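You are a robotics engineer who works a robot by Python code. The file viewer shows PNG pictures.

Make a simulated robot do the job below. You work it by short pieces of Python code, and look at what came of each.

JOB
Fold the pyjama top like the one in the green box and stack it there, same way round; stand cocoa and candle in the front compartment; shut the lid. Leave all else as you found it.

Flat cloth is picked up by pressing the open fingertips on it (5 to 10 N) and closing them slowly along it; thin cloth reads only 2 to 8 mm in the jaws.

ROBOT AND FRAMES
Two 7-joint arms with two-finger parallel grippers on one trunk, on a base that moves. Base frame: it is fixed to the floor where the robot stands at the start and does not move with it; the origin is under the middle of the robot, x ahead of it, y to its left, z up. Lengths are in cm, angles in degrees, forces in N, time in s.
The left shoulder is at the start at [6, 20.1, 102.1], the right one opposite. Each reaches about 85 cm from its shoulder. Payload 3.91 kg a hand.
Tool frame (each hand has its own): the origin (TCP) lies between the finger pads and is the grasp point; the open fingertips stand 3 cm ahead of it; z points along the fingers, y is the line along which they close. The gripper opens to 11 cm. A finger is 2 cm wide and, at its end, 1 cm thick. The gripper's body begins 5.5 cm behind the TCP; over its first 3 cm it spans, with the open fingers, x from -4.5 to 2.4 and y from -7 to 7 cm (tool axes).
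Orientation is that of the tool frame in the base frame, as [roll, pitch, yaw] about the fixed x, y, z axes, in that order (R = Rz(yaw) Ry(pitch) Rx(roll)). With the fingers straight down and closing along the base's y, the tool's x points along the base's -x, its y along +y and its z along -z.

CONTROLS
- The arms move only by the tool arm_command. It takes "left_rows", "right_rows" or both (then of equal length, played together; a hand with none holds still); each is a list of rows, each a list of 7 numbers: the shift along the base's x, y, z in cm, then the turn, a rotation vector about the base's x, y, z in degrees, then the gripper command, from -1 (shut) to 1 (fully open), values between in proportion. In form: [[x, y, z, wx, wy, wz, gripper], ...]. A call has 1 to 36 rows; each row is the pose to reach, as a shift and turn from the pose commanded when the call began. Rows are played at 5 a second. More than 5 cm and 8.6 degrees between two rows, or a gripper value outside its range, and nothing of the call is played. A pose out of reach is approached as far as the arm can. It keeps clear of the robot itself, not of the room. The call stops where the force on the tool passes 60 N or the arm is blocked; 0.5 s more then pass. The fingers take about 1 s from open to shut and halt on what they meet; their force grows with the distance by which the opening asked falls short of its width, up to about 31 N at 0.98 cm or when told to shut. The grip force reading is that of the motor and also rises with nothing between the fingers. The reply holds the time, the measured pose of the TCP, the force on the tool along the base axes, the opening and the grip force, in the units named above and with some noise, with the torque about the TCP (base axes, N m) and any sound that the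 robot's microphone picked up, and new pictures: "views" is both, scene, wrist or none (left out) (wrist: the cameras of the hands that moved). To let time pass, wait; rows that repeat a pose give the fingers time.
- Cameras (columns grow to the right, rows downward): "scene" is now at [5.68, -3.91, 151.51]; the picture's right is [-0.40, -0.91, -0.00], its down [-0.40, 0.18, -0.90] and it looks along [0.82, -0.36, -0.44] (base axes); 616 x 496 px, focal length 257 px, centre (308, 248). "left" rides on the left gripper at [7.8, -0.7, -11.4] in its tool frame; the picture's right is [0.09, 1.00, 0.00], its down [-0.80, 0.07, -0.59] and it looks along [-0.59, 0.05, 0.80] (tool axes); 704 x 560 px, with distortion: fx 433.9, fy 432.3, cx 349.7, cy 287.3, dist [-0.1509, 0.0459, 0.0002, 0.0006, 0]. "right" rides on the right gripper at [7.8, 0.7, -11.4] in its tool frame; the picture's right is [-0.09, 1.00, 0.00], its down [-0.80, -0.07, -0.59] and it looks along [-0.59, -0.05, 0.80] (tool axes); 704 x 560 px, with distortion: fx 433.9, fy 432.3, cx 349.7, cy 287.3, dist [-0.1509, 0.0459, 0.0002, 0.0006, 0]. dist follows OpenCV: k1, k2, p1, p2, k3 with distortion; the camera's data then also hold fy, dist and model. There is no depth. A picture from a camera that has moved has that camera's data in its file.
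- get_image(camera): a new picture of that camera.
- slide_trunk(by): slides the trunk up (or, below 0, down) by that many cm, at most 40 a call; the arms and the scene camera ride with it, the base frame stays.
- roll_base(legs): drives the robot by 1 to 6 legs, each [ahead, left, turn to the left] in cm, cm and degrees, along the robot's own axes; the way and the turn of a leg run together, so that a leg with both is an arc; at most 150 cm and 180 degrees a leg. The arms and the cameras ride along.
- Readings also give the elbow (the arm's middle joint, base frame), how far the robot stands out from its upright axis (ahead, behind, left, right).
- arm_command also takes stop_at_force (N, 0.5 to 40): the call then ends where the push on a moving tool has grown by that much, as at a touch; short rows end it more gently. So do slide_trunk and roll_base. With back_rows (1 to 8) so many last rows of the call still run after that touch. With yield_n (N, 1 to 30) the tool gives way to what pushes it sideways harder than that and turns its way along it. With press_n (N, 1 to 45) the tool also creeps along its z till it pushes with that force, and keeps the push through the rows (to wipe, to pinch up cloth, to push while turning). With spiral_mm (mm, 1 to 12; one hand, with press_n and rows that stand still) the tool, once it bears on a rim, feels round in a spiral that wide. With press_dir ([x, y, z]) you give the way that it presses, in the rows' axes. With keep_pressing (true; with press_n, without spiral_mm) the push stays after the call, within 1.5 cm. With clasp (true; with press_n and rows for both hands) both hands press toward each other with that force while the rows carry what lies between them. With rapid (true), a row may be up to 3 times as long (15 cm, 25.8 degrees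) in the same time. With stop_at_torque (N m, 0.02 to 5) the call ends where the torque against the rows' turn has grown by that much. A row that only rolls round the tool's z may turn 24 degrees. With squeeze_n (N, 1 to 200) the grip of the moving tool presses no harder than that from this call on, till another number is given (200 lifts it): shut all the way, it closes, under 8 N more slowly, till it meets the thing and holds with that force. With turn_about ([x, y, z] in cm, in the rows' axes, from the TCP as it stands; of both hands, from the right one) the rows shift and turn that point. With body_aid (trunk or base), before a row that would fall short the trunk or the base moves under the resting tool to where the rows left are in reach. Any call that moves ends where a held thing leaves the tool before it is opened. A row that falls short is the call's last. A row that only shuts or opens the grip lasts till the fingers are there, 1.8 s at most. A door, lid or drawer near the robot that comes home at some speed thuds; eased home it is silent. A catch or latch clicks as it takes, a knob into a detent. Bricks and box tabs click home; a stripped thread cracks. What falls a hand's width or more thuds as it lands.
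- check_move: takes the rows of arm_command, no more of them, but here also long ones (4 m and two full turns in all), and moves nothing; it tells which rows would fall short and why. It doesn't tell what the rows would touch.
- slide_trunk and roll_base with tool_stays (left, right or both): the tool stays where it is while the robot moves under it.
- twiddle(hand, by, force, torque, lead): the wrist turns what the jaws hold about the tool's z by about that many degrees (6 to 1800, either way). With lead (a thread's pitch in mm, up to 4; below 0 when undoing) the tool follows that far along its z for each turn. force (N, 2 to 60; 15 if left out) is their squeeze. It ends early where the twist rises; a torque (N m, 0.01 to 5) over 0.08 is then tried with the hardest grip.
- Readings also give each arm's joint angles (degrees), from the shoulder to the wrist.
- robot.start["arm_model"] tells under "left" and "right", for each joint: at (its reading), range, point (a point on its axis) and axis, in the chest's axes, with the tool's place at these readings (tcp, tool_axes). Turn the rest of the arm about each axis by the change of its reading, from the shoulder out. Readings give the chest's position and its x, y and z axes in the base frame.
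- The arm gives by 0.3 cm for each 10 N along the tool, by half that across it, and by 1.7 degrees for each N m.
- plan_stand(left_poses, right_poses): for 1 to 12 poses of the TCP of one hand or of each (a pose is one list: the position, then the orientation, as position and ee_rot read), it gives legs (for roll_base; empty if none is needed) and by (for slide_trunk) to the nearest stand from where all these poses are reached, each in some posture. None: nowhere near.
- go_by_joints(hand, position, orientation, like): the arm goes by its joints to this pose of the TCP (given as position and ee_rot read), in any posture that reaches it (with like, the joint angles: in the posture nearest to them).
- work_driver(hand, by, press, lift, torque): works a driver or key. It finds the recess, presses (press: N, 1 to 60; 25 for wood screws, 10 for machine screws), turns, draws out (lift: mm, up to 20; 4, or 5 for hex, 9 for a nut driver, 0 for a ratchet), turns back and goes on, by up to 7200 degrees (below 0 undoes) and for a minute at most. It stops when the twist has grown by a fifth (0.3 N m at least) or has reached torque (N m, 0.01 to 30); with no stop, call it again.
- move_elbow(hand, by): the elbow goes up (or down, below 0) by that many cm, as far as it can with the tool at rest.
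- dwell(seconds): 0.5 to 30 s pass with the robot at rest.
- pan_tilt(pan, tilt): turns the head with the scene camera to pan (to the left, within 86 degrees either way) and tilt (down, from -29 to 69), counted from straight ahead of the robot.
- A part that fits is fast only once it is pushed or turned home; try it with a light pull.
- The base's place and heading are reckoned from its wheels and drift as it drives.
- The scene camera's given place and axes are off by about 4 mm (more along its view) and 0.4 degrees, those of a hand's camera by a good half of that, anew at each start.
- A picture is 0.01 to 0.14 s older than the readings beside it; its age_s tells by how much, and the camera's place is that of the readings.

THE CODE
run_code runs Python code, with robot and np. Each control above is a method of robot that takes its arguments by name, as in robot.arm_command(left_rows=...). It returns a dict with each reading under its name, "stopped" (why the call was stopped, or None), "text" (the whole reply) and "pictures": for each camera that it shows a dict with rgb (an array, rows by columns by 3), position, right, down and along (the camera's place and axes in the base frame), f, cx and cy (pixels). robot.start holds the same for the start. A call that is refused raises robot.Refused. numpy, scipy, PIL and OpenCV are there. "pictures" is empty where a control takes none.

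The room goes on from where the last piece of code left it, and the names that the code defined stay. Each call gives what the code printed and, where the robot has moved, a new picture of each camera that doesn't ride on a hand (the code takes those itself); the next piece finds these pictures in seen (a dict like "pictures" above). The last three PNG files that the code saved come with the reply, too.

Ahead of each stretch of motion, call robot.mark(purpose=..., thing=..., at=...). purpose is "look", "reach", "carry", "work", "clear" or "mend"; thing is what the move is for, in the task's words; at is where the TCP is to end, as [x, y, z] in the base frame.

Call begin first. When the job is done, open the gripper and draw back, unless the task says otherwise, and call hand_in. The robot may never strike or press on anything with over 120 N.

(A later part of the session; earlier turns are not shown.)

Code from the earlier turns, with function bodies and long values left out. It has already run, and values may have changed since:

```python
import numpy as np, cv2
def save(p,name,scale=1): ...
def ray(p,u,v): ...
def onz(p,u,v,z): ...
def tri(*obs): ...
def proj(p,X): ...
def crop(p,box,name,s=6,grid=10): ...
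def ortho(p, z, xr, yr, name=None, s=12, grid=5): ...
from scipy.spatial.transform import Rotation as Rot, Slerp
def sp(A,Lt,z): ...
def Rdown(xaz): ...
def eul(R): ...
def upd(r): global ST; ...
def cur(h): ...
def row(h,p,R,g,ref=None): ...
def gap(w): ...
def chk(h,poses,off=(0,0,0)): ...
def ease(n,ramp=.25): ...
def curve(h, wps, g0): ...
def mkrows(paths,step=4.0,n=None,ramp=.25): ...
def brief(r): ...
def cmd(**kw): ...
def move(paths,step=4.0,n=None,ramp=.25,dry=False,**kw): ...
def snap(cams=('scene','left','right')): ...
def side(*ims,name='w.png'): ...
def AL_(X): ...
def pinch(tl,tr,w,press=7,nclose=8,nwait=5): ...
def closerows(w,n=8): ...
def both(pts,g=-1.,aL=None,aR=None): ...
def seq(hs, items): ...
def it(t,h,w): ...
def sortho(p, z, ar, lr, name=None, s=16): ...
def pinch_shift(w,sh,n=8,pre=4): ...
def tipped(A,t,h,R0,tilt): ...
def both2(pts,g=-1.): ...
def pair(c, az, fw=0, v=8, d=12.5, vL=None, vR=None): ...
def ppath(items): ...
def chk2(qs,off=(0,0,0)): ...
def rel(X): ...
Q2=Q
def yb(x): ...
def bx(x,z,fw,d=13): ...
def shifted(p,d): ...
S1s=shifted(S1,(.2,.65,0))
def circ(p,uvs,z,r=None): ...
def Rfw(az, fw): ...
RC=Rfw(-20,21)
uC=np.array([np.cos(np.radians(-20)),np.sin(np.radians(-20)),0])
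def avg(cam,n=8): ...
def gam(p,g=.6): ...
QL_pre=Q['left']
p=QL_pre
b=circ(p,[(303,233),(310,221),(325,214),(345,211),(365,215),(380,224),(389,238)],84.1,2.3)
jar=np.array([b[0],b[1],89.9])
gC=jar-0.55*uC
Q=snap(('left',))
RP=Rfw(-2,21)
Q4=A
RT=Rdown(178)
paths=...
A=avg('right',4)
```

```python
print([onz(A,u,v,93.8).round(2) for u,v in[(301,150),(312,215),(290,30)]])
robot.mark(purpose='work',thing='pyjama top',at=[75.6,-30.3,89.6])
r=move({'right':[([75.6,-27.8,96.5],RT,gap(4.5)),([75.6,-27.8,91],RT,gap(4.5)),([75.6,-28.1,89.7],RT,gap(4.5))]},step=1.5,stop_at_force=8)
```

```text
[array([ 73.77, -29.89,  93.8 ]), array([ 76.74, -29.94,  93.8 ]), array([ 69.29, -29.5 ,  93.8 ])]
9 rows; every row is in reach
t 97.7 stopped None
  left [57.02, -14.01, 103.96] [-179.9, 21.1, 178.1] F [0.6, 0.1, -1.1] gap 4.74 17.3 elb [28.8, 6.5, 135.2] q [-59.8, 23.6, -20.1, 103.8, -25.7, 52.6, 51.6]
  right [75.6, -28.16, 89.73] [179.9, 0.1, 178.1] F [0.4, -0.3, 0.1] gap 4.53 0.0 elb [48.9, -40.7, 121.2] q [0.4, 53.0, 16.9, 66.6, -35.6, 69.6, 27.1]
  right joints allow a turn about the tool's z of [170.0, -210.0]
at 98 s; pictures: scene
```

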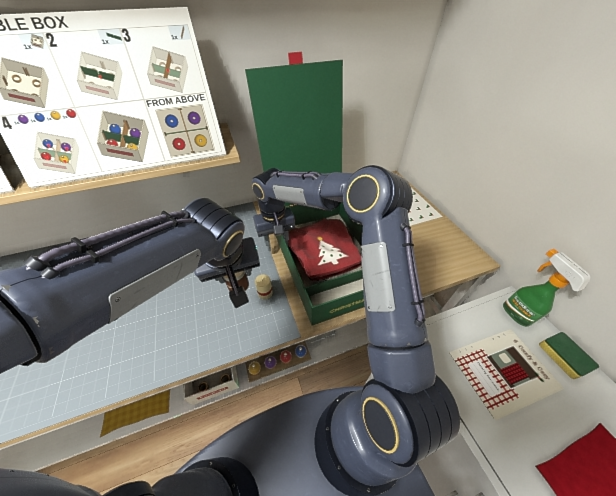

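```python
A0=avg('right',3)
r=move({'right':[([75.6,-30.4,89.65],RT,gap(4.5))]},n=5)
A1=avg('right',3)
side(gam(A0,.7)['rgb'],gam(A1,.7)['rgb'])
A=avg('scene',4);ortho(gam(A),88,(52,88),(-58,-26),'a.png',25,grid=2);
```

```text
5 rows; every row is in reach
t 98.9 stopped None
  left [57.01, -13.99, 103.96] [-179.9, 21.1, 178.1] F [0.5, 0.1, -1.1] gap 4.74 18.0 elb [28.8, 6.5, 135.2] q [-59.8, 23.6, -20.1, 103.8, -25.7, 52.6, 51.5]
  right [75.63, -30.27, 89.67] [179.8, 0.1, 178.2] F [0.4, 0.9, 1.2] gap 4.49 0.0 elb [48.5, -41.7, 121.3] q [2.5, 52.0, 16.7, 67.1, -35.4, 69.2, 24.8]
  right joints allow a turn about the tool's z of [180.0, -210.0]
at 99 s; pictures: scene, w.png, a.png
```

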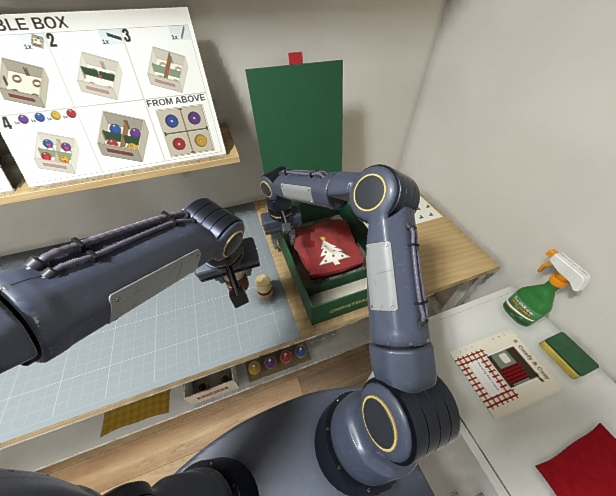

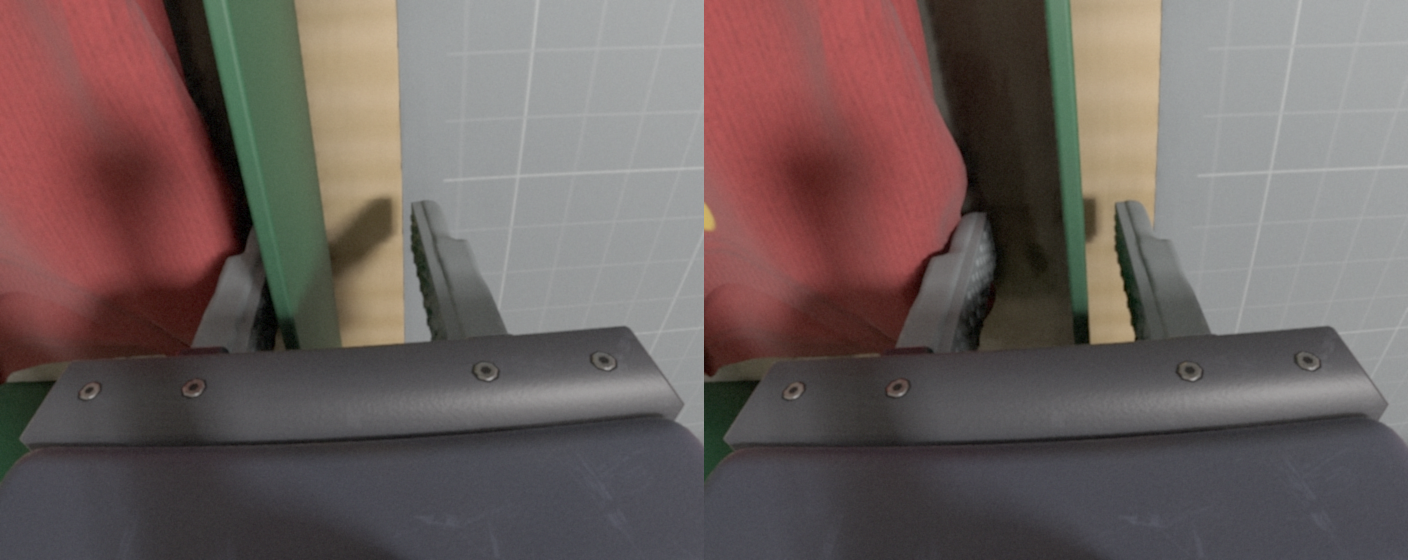

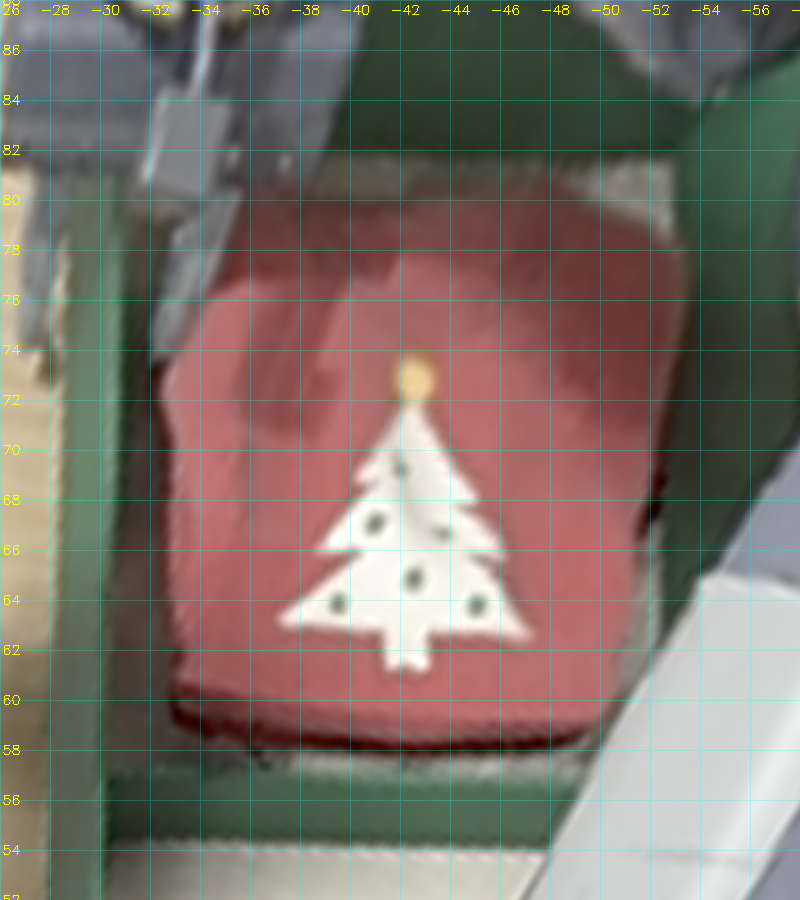

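```python
robot.mark(purpose='work',thing='pyjama top',at=[75.4,-56.4,98.5])
r=move({'right':[([75.6,-29.0,91],RT,gap(4.5)),([75.6,-29.0,98],RT,gap(4.5)),([75.5,-42,100.5],RT,gap(4.5)),([75.4,-56.2,99],RT,gap(4.5))]},step=3.5)
A=avg('scene',4);ortho(gam(A),88,(52,88),(-58,-26),'a.png',25,grid=2);
B=avg('right',4);ortho(gam(B),88,(62,88),(-62,-36),'b.png',32,grid=2);save(gam(B,.7),'w.png')
```

```text
13 rows; every row is in reach
t 102.3 stopped None
  left [57.05, -14.06, 103.92] [-179.9, 21.1, 178.1] F [0.5, 0.2, -0.9] gap 4.74 17.5 elb [28.8, 6.4, 135.2] q [-59.8, 23.7, -20.1, 103.8, -25.7, 52.5, 51.5]
  right [75.38, -56.36, 98.93] [-179.8, 0.0, 177.7] F [0.5, -0.3, 0.5] gap 4.53 0.0 elb [44.5, -50.4, 120.7] q [22.7, 46.7, 18.0, 42.9, -33.0, 88.0, -8.4]
  right joints allow a turn about the tool's z of [190.0, -170.0]
at 102 s; pictures: scene, a.png, b.png, w.png
```

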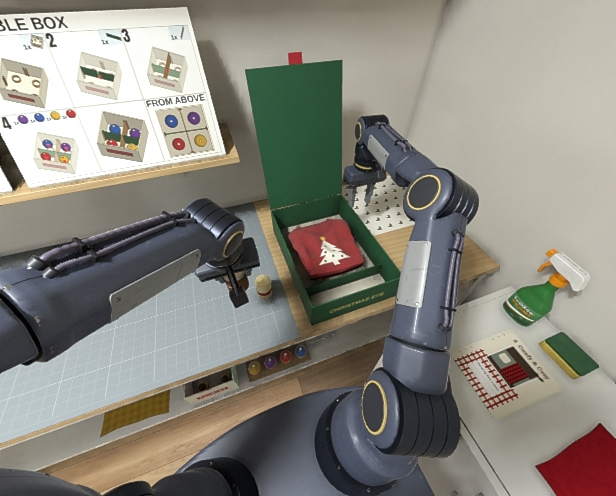

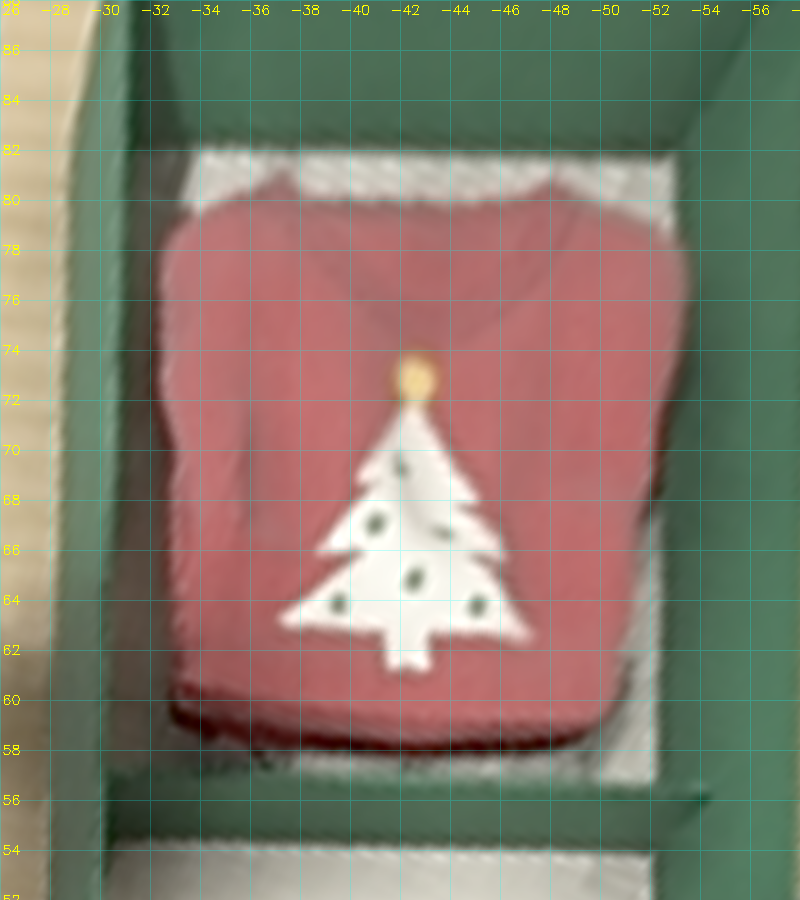

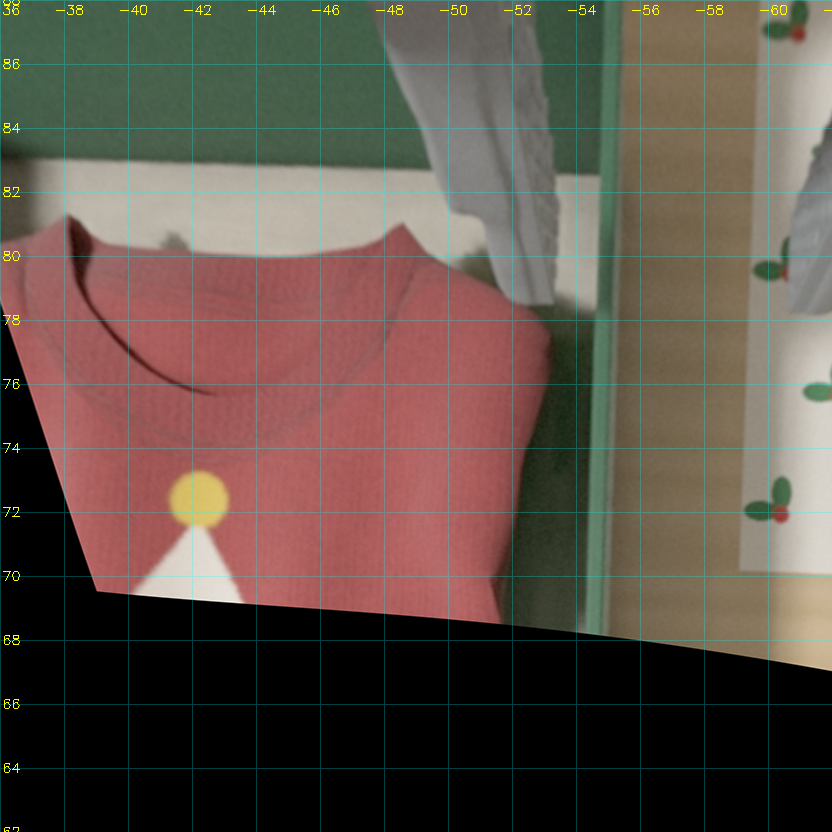

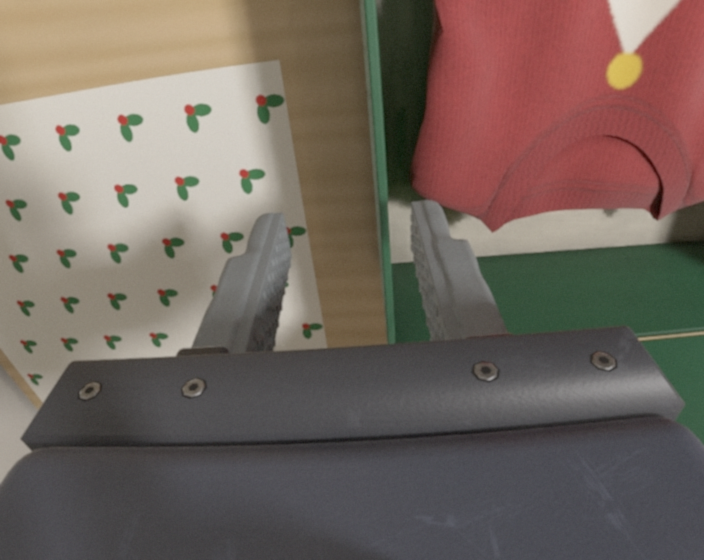

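```python
pL=avg('left',3);p0,R0=cur('left')
pts=[(272,283),(283,257),(315,247),(345,245),(380,251),(408,266),(419,285),(405,309),(350,324),(300,314)]
for dz in(0,.3,.6): c=circ(pL,pts,p0[2]+dz);print(dz,c,(c[:2]-p0[:2]).round(2))
save(pL if pL['rgb'].dtype=='u1' else gam(pL,1),'w.png')
# lid frame
BY=np.radians(-1.7);ex=np.array([np.cos(BY),np.sin(BY),0]);ey=np.array([-np.sin(BY),np.cos(BY),0]);ez=np.array([0,0,1.])
HR=np.array([84.9,-55.25,93.9])   # right end of the hinge
Sx=A
print('lid TR',tri((Q2['scene'],342.5,60),(S1s,576,47.5)),'TL',tri((Q2['scene'],245.5,69.5),(S1s,475,49.5)))
def lidpose(th,r,sg,D=3,play=1.0):
    t=np.radians(th);s=np.radians(sg)
    rad=-ex*np.cos(t)+ez*np.sin(t);n=-ex*np.sin(t)-ez*np.cos(t)
    E=HR+r*rad;z=ey*np.cos(s)-n*np.sin(s);c=ey*np.sin(s)+n*np.cos(s)
    R=Rot.from_matrix(np.c_[rad,np.cross(z,rad),z])
    return E+(D-3)*z+D*np.tan(s)/2*c,R,D*abs(np.tan(s))+(0.4+play)/np.cos(s)
plan=[(104,24,55),(95,24,48),(85,25,38),(70,27,20),(55,29,0),(40,31,-20),(25,32,-35),(10,32,-45),(5,32,-45)]
wait=([60,-70,108],Rfw(40,25))
for off in[(0,0,0),(0,0,8)]:
    ps=[lidpose(*q)[:2] for q in plan];pre=(ps[0][0]-7*ps[0][1].apply([0,0,1]),ps[0][1])
    print(off,chk('right',[wait,pre]+ps,off)['text'])
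for q in plan: p,R,g=lidpose(*q);print(q,p.round(1),R.apply([0,0,1]).round(2),round(g,1))
```

```text
0 [ 58.11 -14.24   2.5 ] [ 1.06 -0.18]
0.3 [ 57.64 -14.24   2.4 ] [ 0.59 -0.18]
0.6 [ 57.16 -14.25   2.3 ] [ 0.11 -0.19]
lid TR (array([ 92.77, -55.53, 130.93]), [0.06, 0.06]) TL (array([ 94.43, -30.12, 130.76]), [0.07, 0.07])
(0, 0, 0) right hand would fall short: row 2, 3, 4, 5, 6, 7, 8, 9 (row 2: joint 6 at its end (1 is at the shoulder); short by 22.4 cm and 149.0 degrees; another posture of the arm reaches the last pose; with body_aid the robot looks for a place from which the rows are in reach)
(0, 0, 8) right hand would fall short: row 2, 8, 9 (row 2: joint 6 at its end (1 is at the shoulder); short by 18.9 cm and 126.0 degrees; another posture of the arm reaches the last pose; with body_aid the robot looks for a place from which the rows are in reach)
(104, 24, 55) [ 89.6 -53.6 117.5] [ 0.81  0.55 -0.2 ] 6.7
(95, 24, 48) [ 85.9 -54.  117.9] [ 0.76  0.65 -0.06] 5.4
(85, 25, 38) [ 81.8 -54.4 118.7] [0.64 0.77 0.05] 4.1
(70, 27, 20) [ 75.2 -54.8 119.1] [0.35 0.93 0.12] 2.6
(55, 29, 0) [ 68.3 -54.8 117.7] [ 0.03  1.   -0.  ] 1.4
(40, 31, -20) [ 61.5 -54.4 114.2] [-0.19  0.95 -0.26] 2.6
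(25, 32, -35) [ 56.3 -53.8 108.2] [-0.22  0.83 -0.52] 3.8
(10, 32, -45) [ 53.6 -53.3 100.5] [-0.1   0.71 -0.7 ] 5.0
(5, 32, -45) [ 53.2 -53.2  97.7] [-0.04  0.71 -0.7 ] 5.0
at 102 s; pictures: scene, w.png
```

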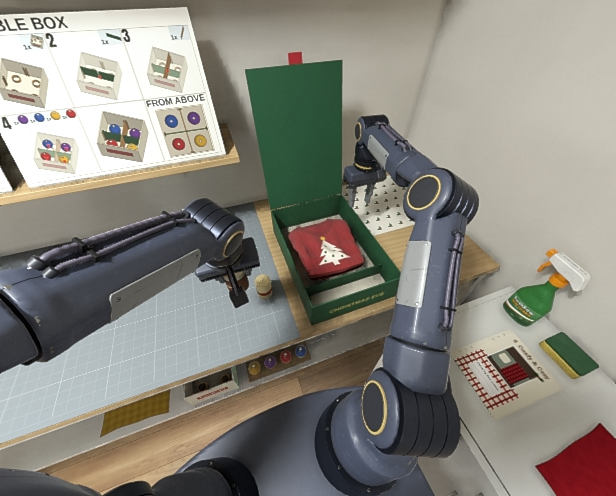

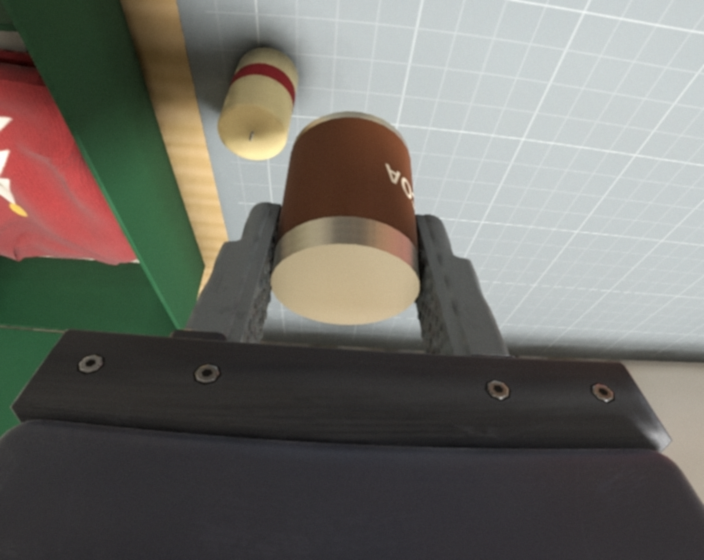

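```python
def lidpose(th,r,sg,D=3,play=1.0):
    t=np.radians(th);s=np.radians(sg)
    rad=-ex*np.cos(t)+ez*np.sin(t);n=-ex*np.sin(t)-ez*np.cos(t)
    E=HR+r*rad;z=ey*np.cos(s)-n*np.sin(s);c=ey*np.sin(s)+n*np.cos(s)
    R=Rot.from_matrix(np.c_[-rad,np.cross(z,-rad),z])
    return E+(D-3)*z+D*np.tan(s)/2*c,R,D*abs(np.tan(s))+(0.4+play)/np.cos(s)
wait=([62,-68,108],Rfw(20,35))
for off in[(0,0,0),(0,0,8),(5,0,0),(5,0,8)]:
    ps=[lidpose(*q)[:2] for q in plan];pre=(ps[0][0]-7*ps[0][1].apply([0,0,1]),ps[0][1])
    print(off,chk('right',[wait,pre]+ps,off)['text'])
```

```text
(0, 0, 0) right hand would fall short: row 7, 8, 9, 10 (row 7: joint 6 at its end (1 is at the shoulder); short by 0.4 cm and 2.0 degrees; another posture of the arm reaches the last pose; with body_aid the robot looks for a place from which the rows are in reach)
(0, 0, 8) right hand would fall short: row 8, 9 (row 8: joint 6 at its end (1 is at the shoulder); short by 5.6 cm and 22.0 degrees; another posture of the arm reaches the last pose; with body_aid the robot looks for a place from which the rows are in reach)
(5, 0, 0) right hand would fall short: row 8, 9, 10 (row 8: joint 6 at its end (1 is at the shoulder); short by 4.5 cm and 17.0 degrees; another posture of the arm reaches the last pose; with body_aid the robot looks for a place from which the rows are in reach)
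(5, 0, 8) right hand would fall short: row 8, 9 (row 8: joint 6 at its end (1 is at the shoulder); short by 1.9 cm and 7.0 degrees; another posture of the arm reaches the last pose; with body_aid the robot looks for a place from which the rows are in reach)
at 102 s; pictures: scene
```

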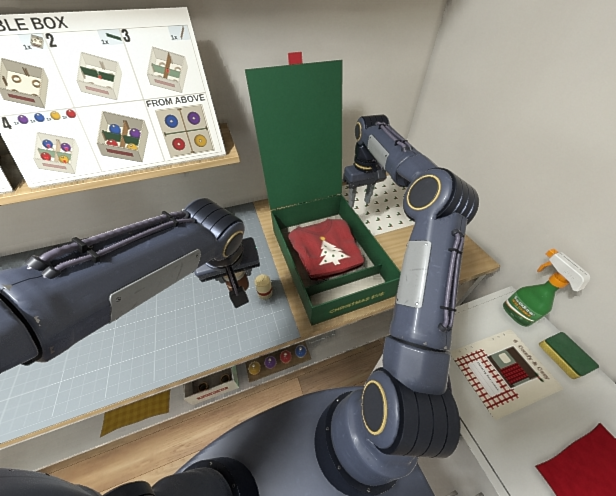

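```python
robot.mark(purpose='carry',thing='cocoa',at=[51.8,-45.3,90.4])
paths={'left':[([56,-19,104],RP,-1.),([53,-34,103],RP,-1.),([51.8,-45.3,101],RP,-1.)],
       'right':[([68,-63,105],Rfw(8,15),gap(6)),([63,-67.5,108],Rfw(18,32),gap(8)),([62.5,-68,108.3],Rfw(20,35),gap(9))]}
r=move(paths,step=3.5)
A=avg('left',3);save(gam(A,.8),'w.png',1.5)
```

```text
14 rows; every row is in reach
t 105.6 stopped None
  left [51.74, -45.27, 100.99] [-179.9, 21.1, 178.0] F [0.6, 0.0, -0.8] gap 4.74 17.5 elb [31.4, -16.6, 124.6] q [-72.2, 67.3, -11.3, 49.6, -17.3, 73.1, 68.0]
  right [62.51, -67.97, 108.29] [179.7, 35.2, -160.4] F [0.2, -1.8, -0.5] gap 8.9 0.1 elb [26.01, -53.8, 128.8] q [67.2, 18.6, 34.1, 69.2, 4.9, 65.2, -64.1]
  left joints allow a turn about the tool's z of [250.0, -120.0]
  right joints allow a turn about the tool's z of [250.0, -140.0]
at 106 s; pictures: scene, w.png
```

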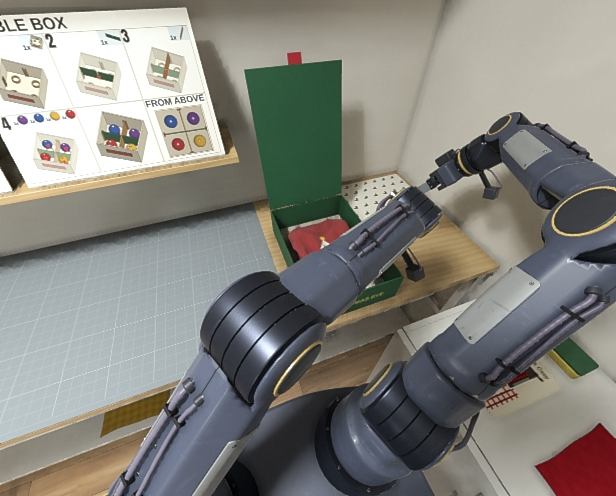

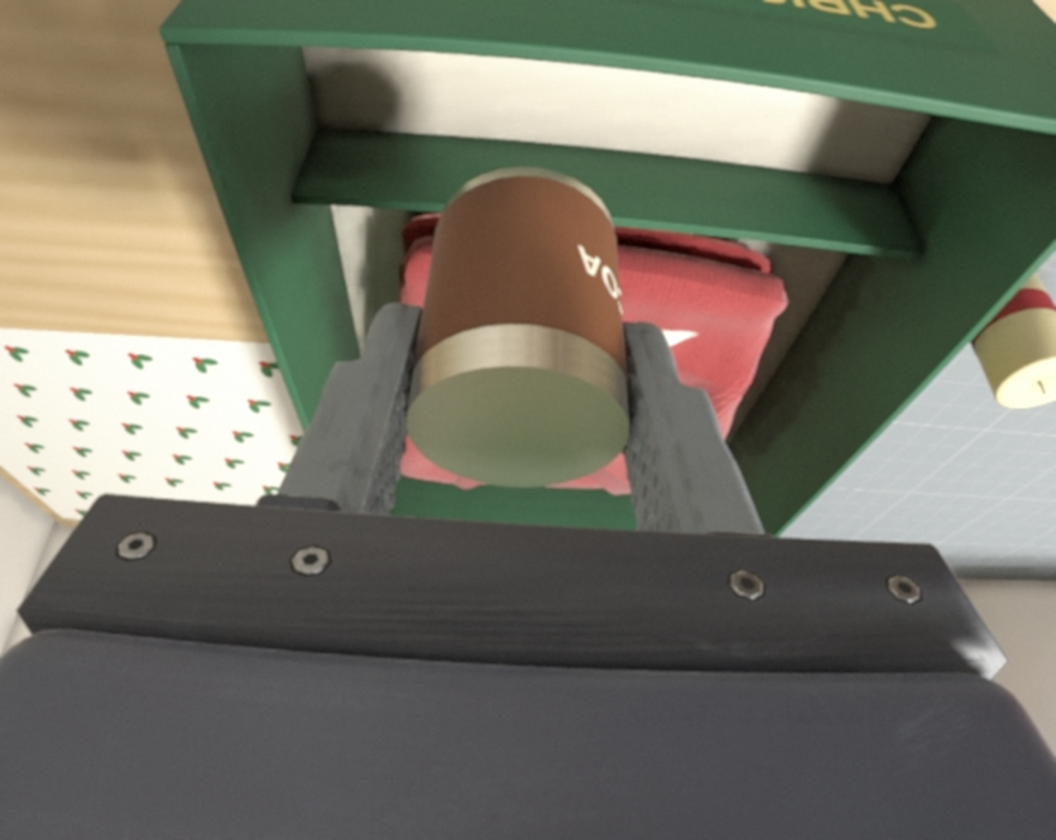

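```python
fw=[onz(A,u/1.5,v/1.5,93.8).round(2) for u,v in[(305,46),(530,60),(840,99)]]
dv=[onz(A,u/1.5,v/1.5,84.5).round(2) for u,v in[(320,129),(560,146),(885,183)]]
dt=[onz(A,u/1.5,v/1.5,88.9).round(2) for u,v in[(296,198),(630,222),(915,250)]]
print(fw,dv,dt)
xf=fw[1][0];xd=min(dv[1][0],dt[1][0]);print(xf,xd)
xj=min(xd-2.4-0.7,52.5);xt=xj-0.55;print('jar x',xj)
assert xj-2.4>xf+0.8
r=move({'left':[([xt,-45.3,92.2],RP,-1.)]},step=2.5)
r=move({'left':[([xt,-45.3,89.9],RP,-1.)]},n=8,ramp=.01,stop_at_force=3)
```

```text
[array([ 47.69, -50.89,  93.8 ]), array([ 47.84, -45.62,  93.8 ]), array([ 48.07, -38.03,  93.8 ])] [array([ 55.84, -54.27,  84.5 ]), array([ 56.16, -44.19,  84.5 ]), array([ 56.45, -29.65,  84.5 ])] [array([ 56.03, -54.22,  88.9 ]), array([ 56.39, -41.48,  88.9 ]), array([ 56.45, -29.72,  88.9 ])]
47.84 56.16
jar x 52.5
5 rows; every row is in reach
t 107.0 stopped None
  left [52.0, -45.34, 92.16] [-179.9, 21.2, 178.1] F [0.3, 0.3, -1.0] gap 4.74 17.5 elb [31.9, -18.4, 122.3] q [-71.9, 72.3, -11.9, 57.1, -17.8, 61.1, 71.8]
  right [62.52, -67.99, 108.28] [179.7, 35.2, -160.4] F [0.4, -1.7, -0.5] gap 8.9 0.1 elb [26.01, -53.8, 128.8] q [67.2, 18.6, 34.1, 69.2, 4.9, 65.2, -64.1]
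  left joints allow a turn about the tool's z of [260.0, -120.0]
8 rows; every row is in reach
t 109.3 stopped stopped in row 8 (left hand): the force on the tool changed by as much as was asked; the commanded pose now lies on the row's line, as far along as the tool got
  left [52.02, -45.32, 90.37] [179.9, 20.7, 178.0] F [0.5, 0.1, -0.1] gap 4.74 17.7 elb [32.2, -18.8, 121.6] q [-71.5, 73.7, -11.9, 57.6, -17.6, 59.5, 72.2]
  right [62.52, -67.99, 108.28] [179.7, 35.2, -160.4] F [0.5, -1.6, -0.4] gap 8.9 0.0 elb [26.01, -53.8, 128.8] q [67.2, 18.7, 34.1, 69.1, 4.9, 65.2, -64.1]
  left joints allow a turn about the tool's z of [260.0, -120.0]
  stopped in row 8 (left hand) the force on the tool changed by as much as was asked; the commanded pose now lies on the row's line, as far along as the tool got
at 109 s; pictures: scene
```

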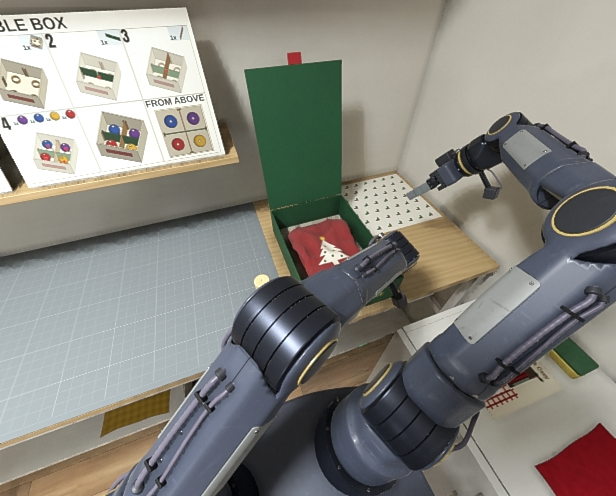

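```python
robot.mark(purpose='clear',thing='cocoa',at=[52,-45.3,98])
r=cmd(left_rows=[[0,0,0,0,0,0,gap(6.4)]])
c=circ(Q4,[(u/1.5,v/1.5) for u,v in[(692,165),(710,128),(755,107),(790,118),(803,150),(780,190),(740,203),(705,193)]],90.3);print('candle',c)
RK=Rfw(-2,10)
robot.mark(purpose='reach',thing='candle',at=[61.8,-20.1,89.9])
p0=cur('left')[0]
r=move({'left':[(p0+[0,0,7.5],RP,gap(6.4)),([55.5,-35,101],Rfw(-2,16),gap(7)),([61.2,-21.5,99],RK,gap(7)),([61.8,-20.1,96],RK,gap(7))]},step=3.5)
A=avg('left',3);save(gam(A,.9),'w.png',1.5)
```

```text
t 110.1 stopped None
  left [51.99, -45.31, 90.37] [179.8, 20.6, 178.0] F [0.3, 0.2, -0.1] gap 6.44 0.1 elb [32.2, -18.8, 121.6] q [-71.5, 73.7, -11.8, 57.6, -17.6, 59.6, 72.1]
  right [62.51, -67.98, 108.29] [179.7, 35.2, -160.4] F [0.4, -1.6, -0.5] gap 8.9 0.0 elb [26.01, -53.8, 128.8] q [67.2, 18.6, 34.1, 69.2, 4.9, 65.2, -64.1]
  left_mean force [0.42, 0.24, -0.15]
  right_mean force [0.48, -1.65, -0.43]
  left joints allow a turn about the tool's z of [260.0, -120.0]
candle [ 62.45 -19.96   2.1 ]
14 rows; every row is in reach
t 113.4 stopped None
  left [61.74, -20.04, 95.99] [180.0, 10.3, 178.2] F [0.3, 0.1, 0.0] gap 7.04 0.0 elb [37.7, -1.1, 131.0] q [-47.9, 43.8, -12.5, 87.9, -16.4, 54.1, 45.3]
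  right [62.51, -67.98, 108.29] [179.7, 35.2, -160.4] F [0.3, -1.8, -0.3] gap 8.9 0.0 elb [26.01, -53.8, 128.8] q [67.3, 18.7, 34.1, 69.1, 4.9, 65.3, -64.2]
  left joints allow a turn about the tool's z of [240.0, -180.0]
at 113 s; pictures: scene, w.png
```

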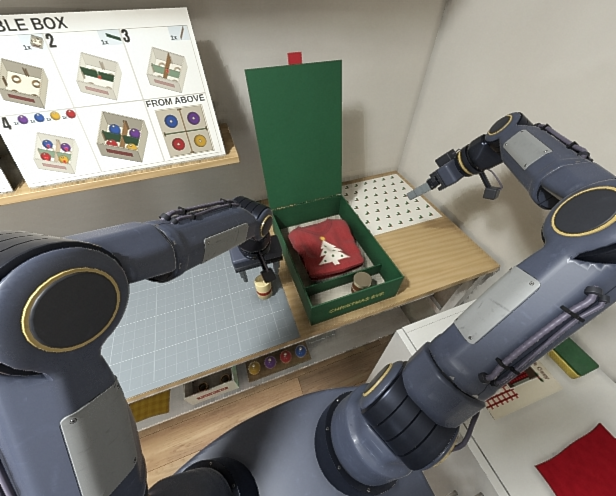

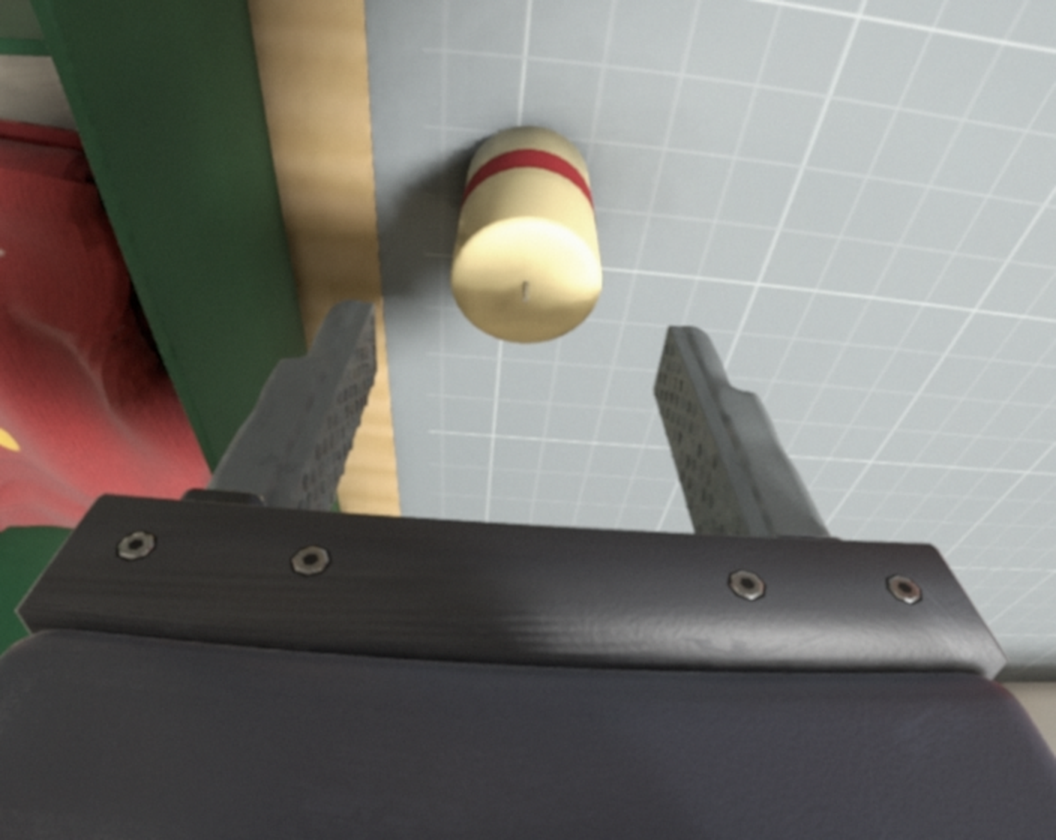

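```python
pts=[(u/1.5,v/1.5) for u,v in[(451,275),(470,235),(527,216),(580,233),(602,278),(580,322),(527,343),(472,322)]]
for z in(90,90.3):print(z,circ(A,pts,z))
b=circ(A,[(u/1.5,v/1.5) for u,v in[(470,162),(490,137),(528,126),(565,138),(587,165)]],84.1,2.1);print('base',b)
ct=circ(A,pts,90.2);cc=(ct[:2]+b[:2])/2;print(cc)
gK=np.array([cc[0]-.25,cc[1],89.7])
r=move({'left':[(gK,RK,gap(6.5))]},step=2.2)
r=cmd(left_rows=[[0,0,0,0,0,0,-1.]],squeeze_n=15)
B=avg('left',2);save(gam(B,.9),'w.png')
```

```text
90 [ 62.61 -20.08   2.17]
90.3 [ 62.41 -20.09   2.13]
base [ 62.33 -20.13   2.2 ]
[ 62.4  -20.11]
4 rows; every row is in reach
t 115.0 stopped None
  left [62.17, -20.18, 89.66] [-179.8, 9.8, 177.7] F [0.3, 0.4, -0.1] gap 6.44 0.1 elb [40.1, -3.1, 128.9] q [-45.6, 50.0, -12.5, 90.3, -16.7, 45.3, 45.6]
  right [62.51, -67.98, 108.29] [179.7, 35.2, -160.4] F [0.2, -1.8, -0.1] gap 8.9 0.1 elb [26.01, -53.8, 128.8] q [67.3, 18.7, 34.1, 69.1, 4.9, 65.3, -64.2]
  left joints allow a turn about the tool's z of [250.0, -180.0]
t 116.4 stopped None
  left [62.14, -20.14, 89.75] [-179.8, 10.0, 177.7] F [-0.6, -0.2, 1.7] gap 4.12 15.1 elb [40.0, -3.1, 128.9] q [-45.7, 49.9, -12.6, 90.5, -16.8, 45.2, 45.7]
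  right [62.49, -67.98, 108.3] [179.7, 35.2, -160.4] F [0.4, -1.7, -0.2] gap 8.9 0.2 elb [26.01, -53.8, 128.8] q [67.3, 18.7, 34.1, 69.1, 4.9, 65.3, -64.2]
  left_mean force [0.33, 0.37, 0.43]
  right_mean force [0.42, -1.84, -0.2]
  left joints allow a turn about the tool's z of [250.0, -180.0]
at 116 s; pictures: scene, w.png
```

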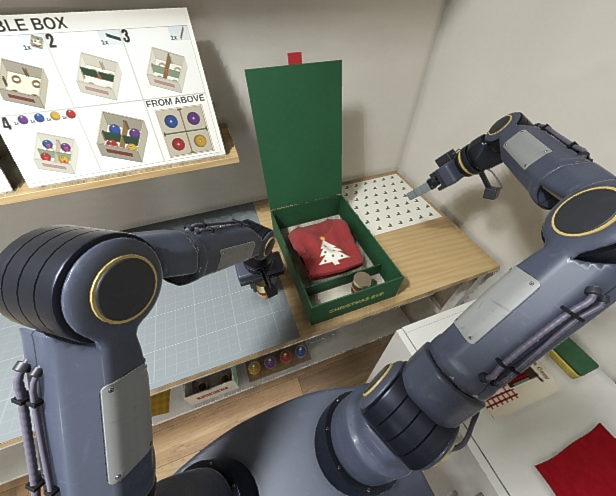

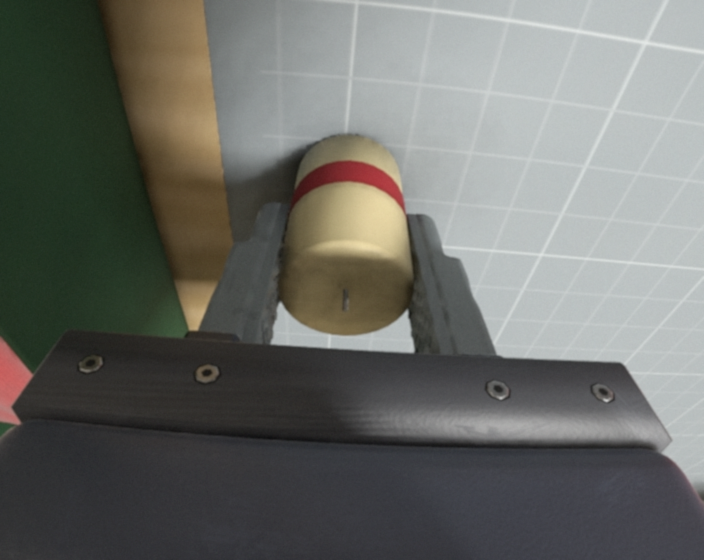

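```python
robot.mark(purpose='carry',thing='candle',at=[52.15,-36.3,90.1])
r=move({'left':[([61.8,-20.4,98.5],RK,-1.),([57.5,-27.5,102.3],RK,-1.),([52.4,-35.8,101.2],RK,-1.),([52.15,-36.3,98],RK,-1.),([52.15,-36.3,91.4],RK,-1.)]},step=3)
r=move({'left':[([52.15,-36.3,89.6],RK,-1.)]},n=7,ramp=.01,stop_at_force=3)
B=avg('left',2);save(gam(B,.9),'w.png')
```

```text
16 rows; every row is in reach
t 120.0 stopped None
  left [52.22, -36.31, 91.37] [-180.0, 9.8, 178.3] F [0.5, 0.3, -0.8] gap 4.12 15.4 elb [35.0, -12.3, 126.8] q [-63.7, 60.6, -8.9, 75.8, -13.1, 56.2, 63.7]
  right [62.51, -67.98, 108.29] [179.7, 35.2, -160.4] F [0.4, -1.9, -0.6] gap 8.9 0.1 elb [26.01, -53.8, 128.8] q [67.3, 18.7, 34.1, 69.1, 4.9, 65.3, -64.1]
  left joints allow a turn about the tool's z of [260.0, -150.0]
7 rows; every row is in reach
t 121.9 stopped stopped in row 7 (left hand): the force on the tool changed by as much as was asked; the commanded pose now lies on the row's line, as far along as the tool got
  left [52.15, -36.34, 90.15] [-180.0, 9.8, 178.2] F [0.8, 0.1, -0.1] gap 4.12 15.2 elb [35.2, -12.7, 126.3] q [-63.6, 61.6, -9.0, 76.4, -13.2, 54.6, 64.0]
  right [62.52, -67.99, 108.28] [179.7, 35.2, -160.4] F [0.2, -1.8, -0.4] gap 8.9 0.0 elb [26.01, -53.8, 128.8] q [67.2, 18.7, 34.1, 69.1, 4.9, 65.3, -64.1]
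  left joints allow a turn about the tool's z of [260.0, -150.0]
  stopped in row 7 (left hand) the force on the tool changed by as much as was asked; the commanded pose now lies on the row's line, as far along as the tool got
at 122 s; pictures: scene, w.png
```

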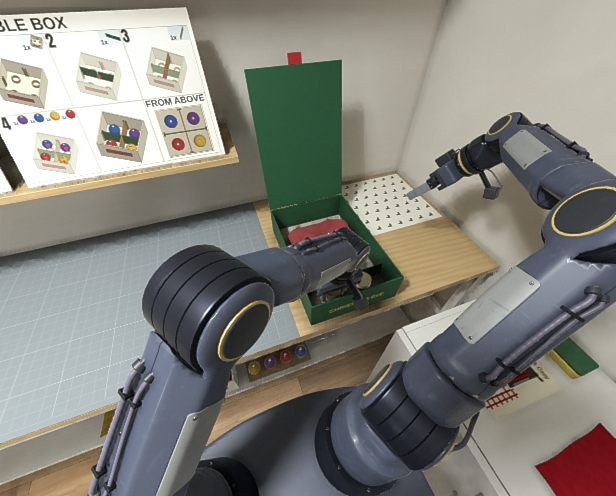

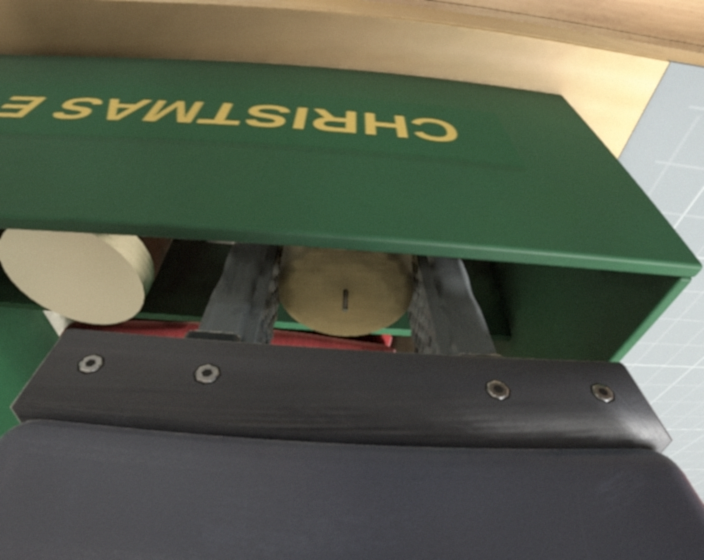

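```python
robot.mark(purpose='clear',thing='candle',at=[52,-6,107])
r=cmd(left_rows=[[0,0,0,0,0,0,gap(5.8)]],squeeze_n=200)
p0=cur('left')[0]
r=move({'left':[(p0+[0,0,8],RK,gap(5.8)),([52,-28,104],RK,gap(8)),([52,-6,107],RK,1.)]},step=4)
A=avg('scene',4);crop(gam(A,.85),(230,40,420,340),'a.png',4,20)
```

```text
t 122.7 stopped None
  left [52.19, -36.29, 90.18] [179.9, 9.7, 177.7] F [0.6, 0.5, -0.1] gap 5.82 0.0 elb [35.2, -12.6, 126.4] q [-63.5, 61.6, -8.9, 76.5, -13.3, 54.6, 63.5]
  right [62.51, -67.98, 108.29] [179.7, 35.2, -160.4] F [0.3, -1.9, -0.4] gap 8.9 0.1 elb [26.01, -53.8, 128.8] q [67.2, 18.7, 34.1, 69.1, 4.9, 65.3, -64.1]
  left_mean force [0.64, 0.38, -0.18]
  right_mean force [0.37, -1.82, -0.47]
  left joints allow a turn about the tool's z of [260.0, -150.0]
13 rows; every row is in reach
t 125.8 stopped None
  left [52.01, -5.96, 106.99] [-179.8, 10.3, 178.4] F [0.8, 0.2, -0.2] gap 10.81 0.0 elb [25.4, 14.2, 134.9] q [-52.1, 9.4, -16.1, 107.8, -20.9, 67.6, 41.7]
  right [62.53, -67.98, 108.27] [179.7, 35.2, -160.4] F [0.3, -1.5, -0.4] gap 8.9 0.2 elb [26.1, -53.9, 128.7] q [67.2, 18.9, 34.0, 68.8, 4.8, 65.4, -64.1]
  left joints allow a turn about the tool's z of [220.0, -130.0]
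at 126 s; pictures: scene, a.png
```

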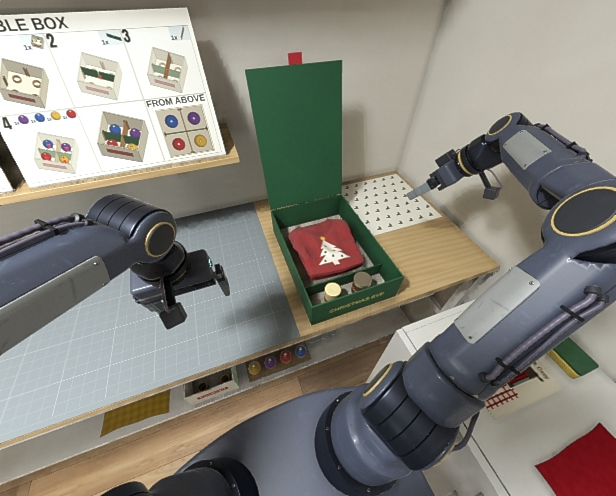

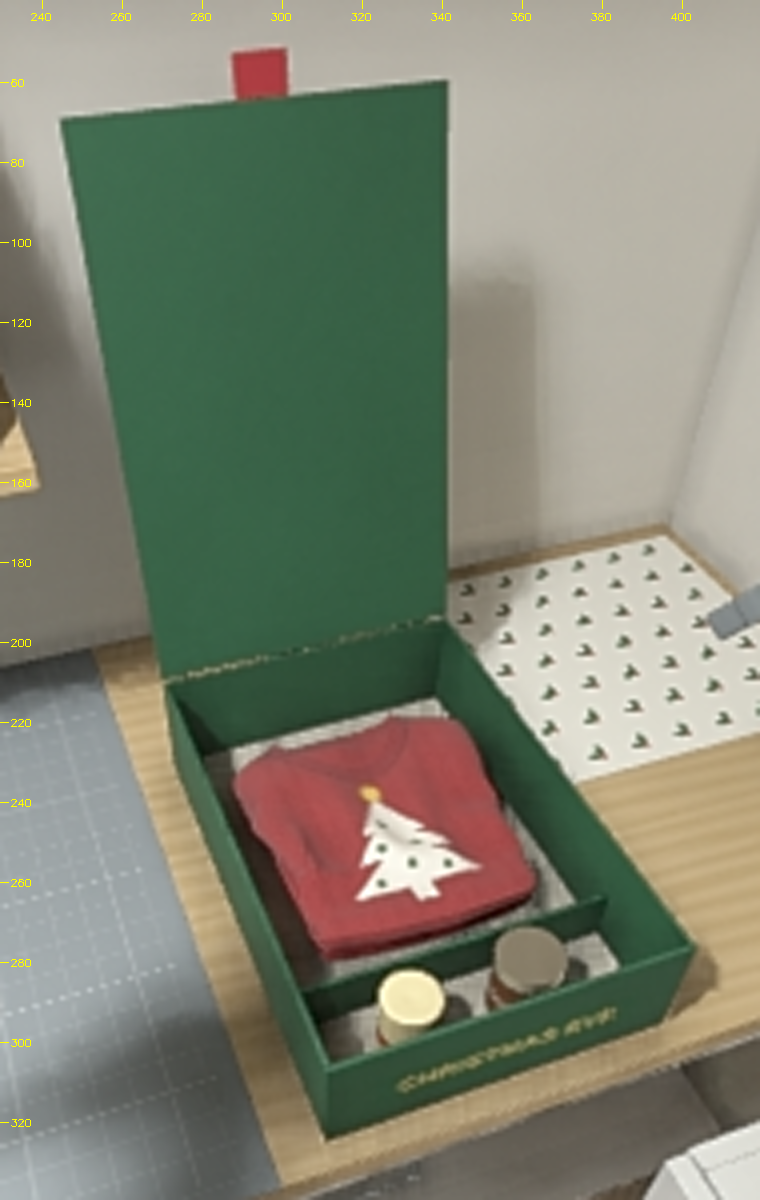

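```python
B=avg('right',3);save(gam(B,.8),'w.png')
fx,fz=np.meshgrid(np.linspace(-1,1,9),np.linspace(-5.5,3,86));fx=fx.ravel();fz=fz.ravel()
def fingerpts(g,s):
    th_=np.where(fz>1,1.0,1.7)
    return np.vstack([np.c_[fx,np.full_like(fx,s*g/2),fz],np.c_[fx,s*(g/2+th_),fz]])
def lidframe(th):
    t=np.radians(th);return -ex*np.cos(t)+ez*np.sin(t),-ex*np.sin(t)-ez*np.cos(t)
def lidR(th,sg,ps):
    rad,n=lidframe(th);s=np.radians(sg);q=np.radians(ps)
    yy=ey*np.cos(q)-rad*np.sin(q);xx=-rad*np.cos(q)-ey*np.sin(q)
    z=yy*np.cos(s)-n*np.sin(s)
    return Rot.from_matrix(np.c_[xx,np.cross(z,xx),z])
def cage(p,R,g,th):
    rad,n=lidframe(th);si=np.sign(R.apply([0,1,0])@n);out=[]
    for s in(si,-si):
        X=p+R.apply(fingerpts(g,s))-HR;m=X@ey>0
        out.append((X[m]@n) if m.any() else np.array([np.nan]))
    return out[0].min(),out[1].max()
def lidpose(th,r,sg,ps,D=3,play=1.0):
    rad,n=lidframe(th);R=lidR(th,sg,ps);z=R.apply([0,0,1]);si=np.sign(R.apply([0,1,0])@n);c=si*R.apply([0,1,0])
    p=HR+r*rad+(D-3)*z+D*np.tan(np.radians(sg))/2*c;g=D*abs(np.tan(np.radians(sg)))+(0.4+play)/np.cos(np.radians(sg))
    for _ in range(4):
        i,o=cage(p,R,g,th);p=p-n*(i+o)/2;g+=(0.4+play-(i-o))*np.cos(np.radians(sg))
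    return p,R,g
for psm in(20,30):
    plan=[(103.5,24,52,0),(95,24,46,3),(85,25,38,psm*.4),(70,27,20,psm*.8),(55,29,0,psm),(40,31,-20,psm),(25,32,-35,psm),(10,32,-45,psm*.6),(5,32,-45,psm*.5)]
    ps=[lidpose(*q) for q in plan];pre=(ps[0][0]-7*ps[0][1].apply([0,0,1]),ps[0][1])
    print(psm,chk('right',[pre]+[q[:2] for q in ps])['text'])
for q,(p,R,g) in zip(plan,ps): print(q,p.round(1),R.apply([0,0,1]).round(2),round(g,1),np.round(cage(p,R,g,q[0]),2),'wrist',(p-20.5*R.apply([0,0,1])).round(0))
```

```text
20 every row is in reach
30 every row is in reach
(103.5, 24, 52, 0) [ 89.1 -53.9 117.6] [ 0.78  0.59 -0.18] 5.0 [ 0.73 -0.65] wrist [ 73. -66. 121.]
(95, 24, 46, 3) [ 85.7 -54.2 117.9] [ 0.73  0.67 -0.1 ] 4.4 [ 0.71 -0.71] wrist [ 71. -68. 120.]
(85, 25, 38, 12.0) [ 81.7 -54.4 118.6] [ 0.65  0.75 -0.11] 3.8 [ 0.7 -0.7] wrist [ 68. -70. 121.]
(70, 27, 20, 24.0) [ 75.2 -54.8 119. ] [ 0.48  0.84 -0.24] 2.6 [ 0.7 -0.7] wrist [ 65. -72. 124.]
(55, 29, 0, 30) [ 68.3 -54.8 117.7] [ 0.31  0.86 -0.41] 1.4 [ 0.7 -0.7] wrist [ 62. -72. 126.]
(40, 31, -20, 30) [ 61.5 -54.4 114.1] [ 0.16  0.81 -0.56] 2.7 [ 0.7 -0.7] wrist [ 58. -71. 126.]
(25, 32, -35, 30) [ 56.6 -53.9 108.1] [ 0.15  0.71 -0.69] 3.8 [ 0.65 -0.71] wrist [ 53. -68. 122.]
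(10, 32, -45, 18.0) [ 54.  -53.3 100.6] [ 0.11  0.67 -0.73] 4.6 [ 0.7 -0.7] wrist [ 52. -67. 116.]
(5, 32, -45, 15.0) [ 53.4 -53.3  97.9] [ 0.14  0.68 -0.72] 4.5 [ 0.64 -0.72] wrist [ 51. -67. 113.]
at 126 s; pictures: scene, w.png
```

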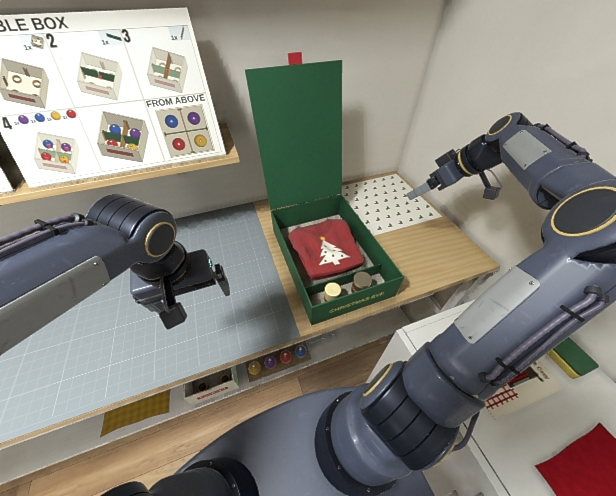

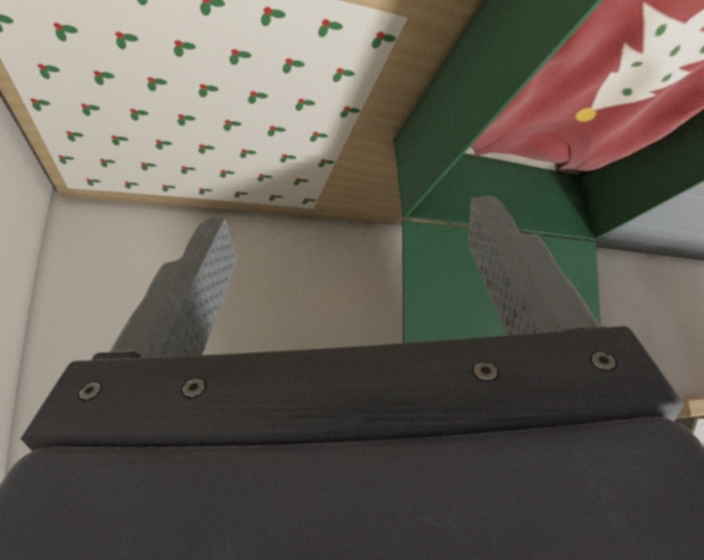

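```python
B0=B
p,R,g=lidpose(103.5,24,52,0,D=3.6)
pre=p-7*R.apply([0,0,1])
robot.mark(purpose='reach',thing='lid',at=list(p))
r=move({'right':[(pre,R,gap(8))]},step=4)
B=avg('right',3);save(gam(B,.8),'w.png',1.5);A=avg('scene',3)
```

```text
9 rows; every row is in reach
t 128.0 stopped None
  left [51.99, -6.02, 107.01] [-179.9, 10.3, 178.4] F [0.5, 0.1, -0.2] gap 10.81 0.2 elb [25.4, 14.2, 134.9] q [-52.3, 9.3, -16.0, 107.8, -21.0, 67.7, 42.0]
  right [83.8, -57.29, 118.84] [141.7, 76.4, 178.0] F [-0.1, -3.9, -1.1] gap 8.0 0.0 elb [38.9, -57.7, 118.3] q [45.3, 45.9, 47.3, 37.1, 20.8, 61.7, -66.1]
  right joints allow a turn about the tool's z of [240.0, -110.0]
at 128 s; pictures: scene, w.png
```

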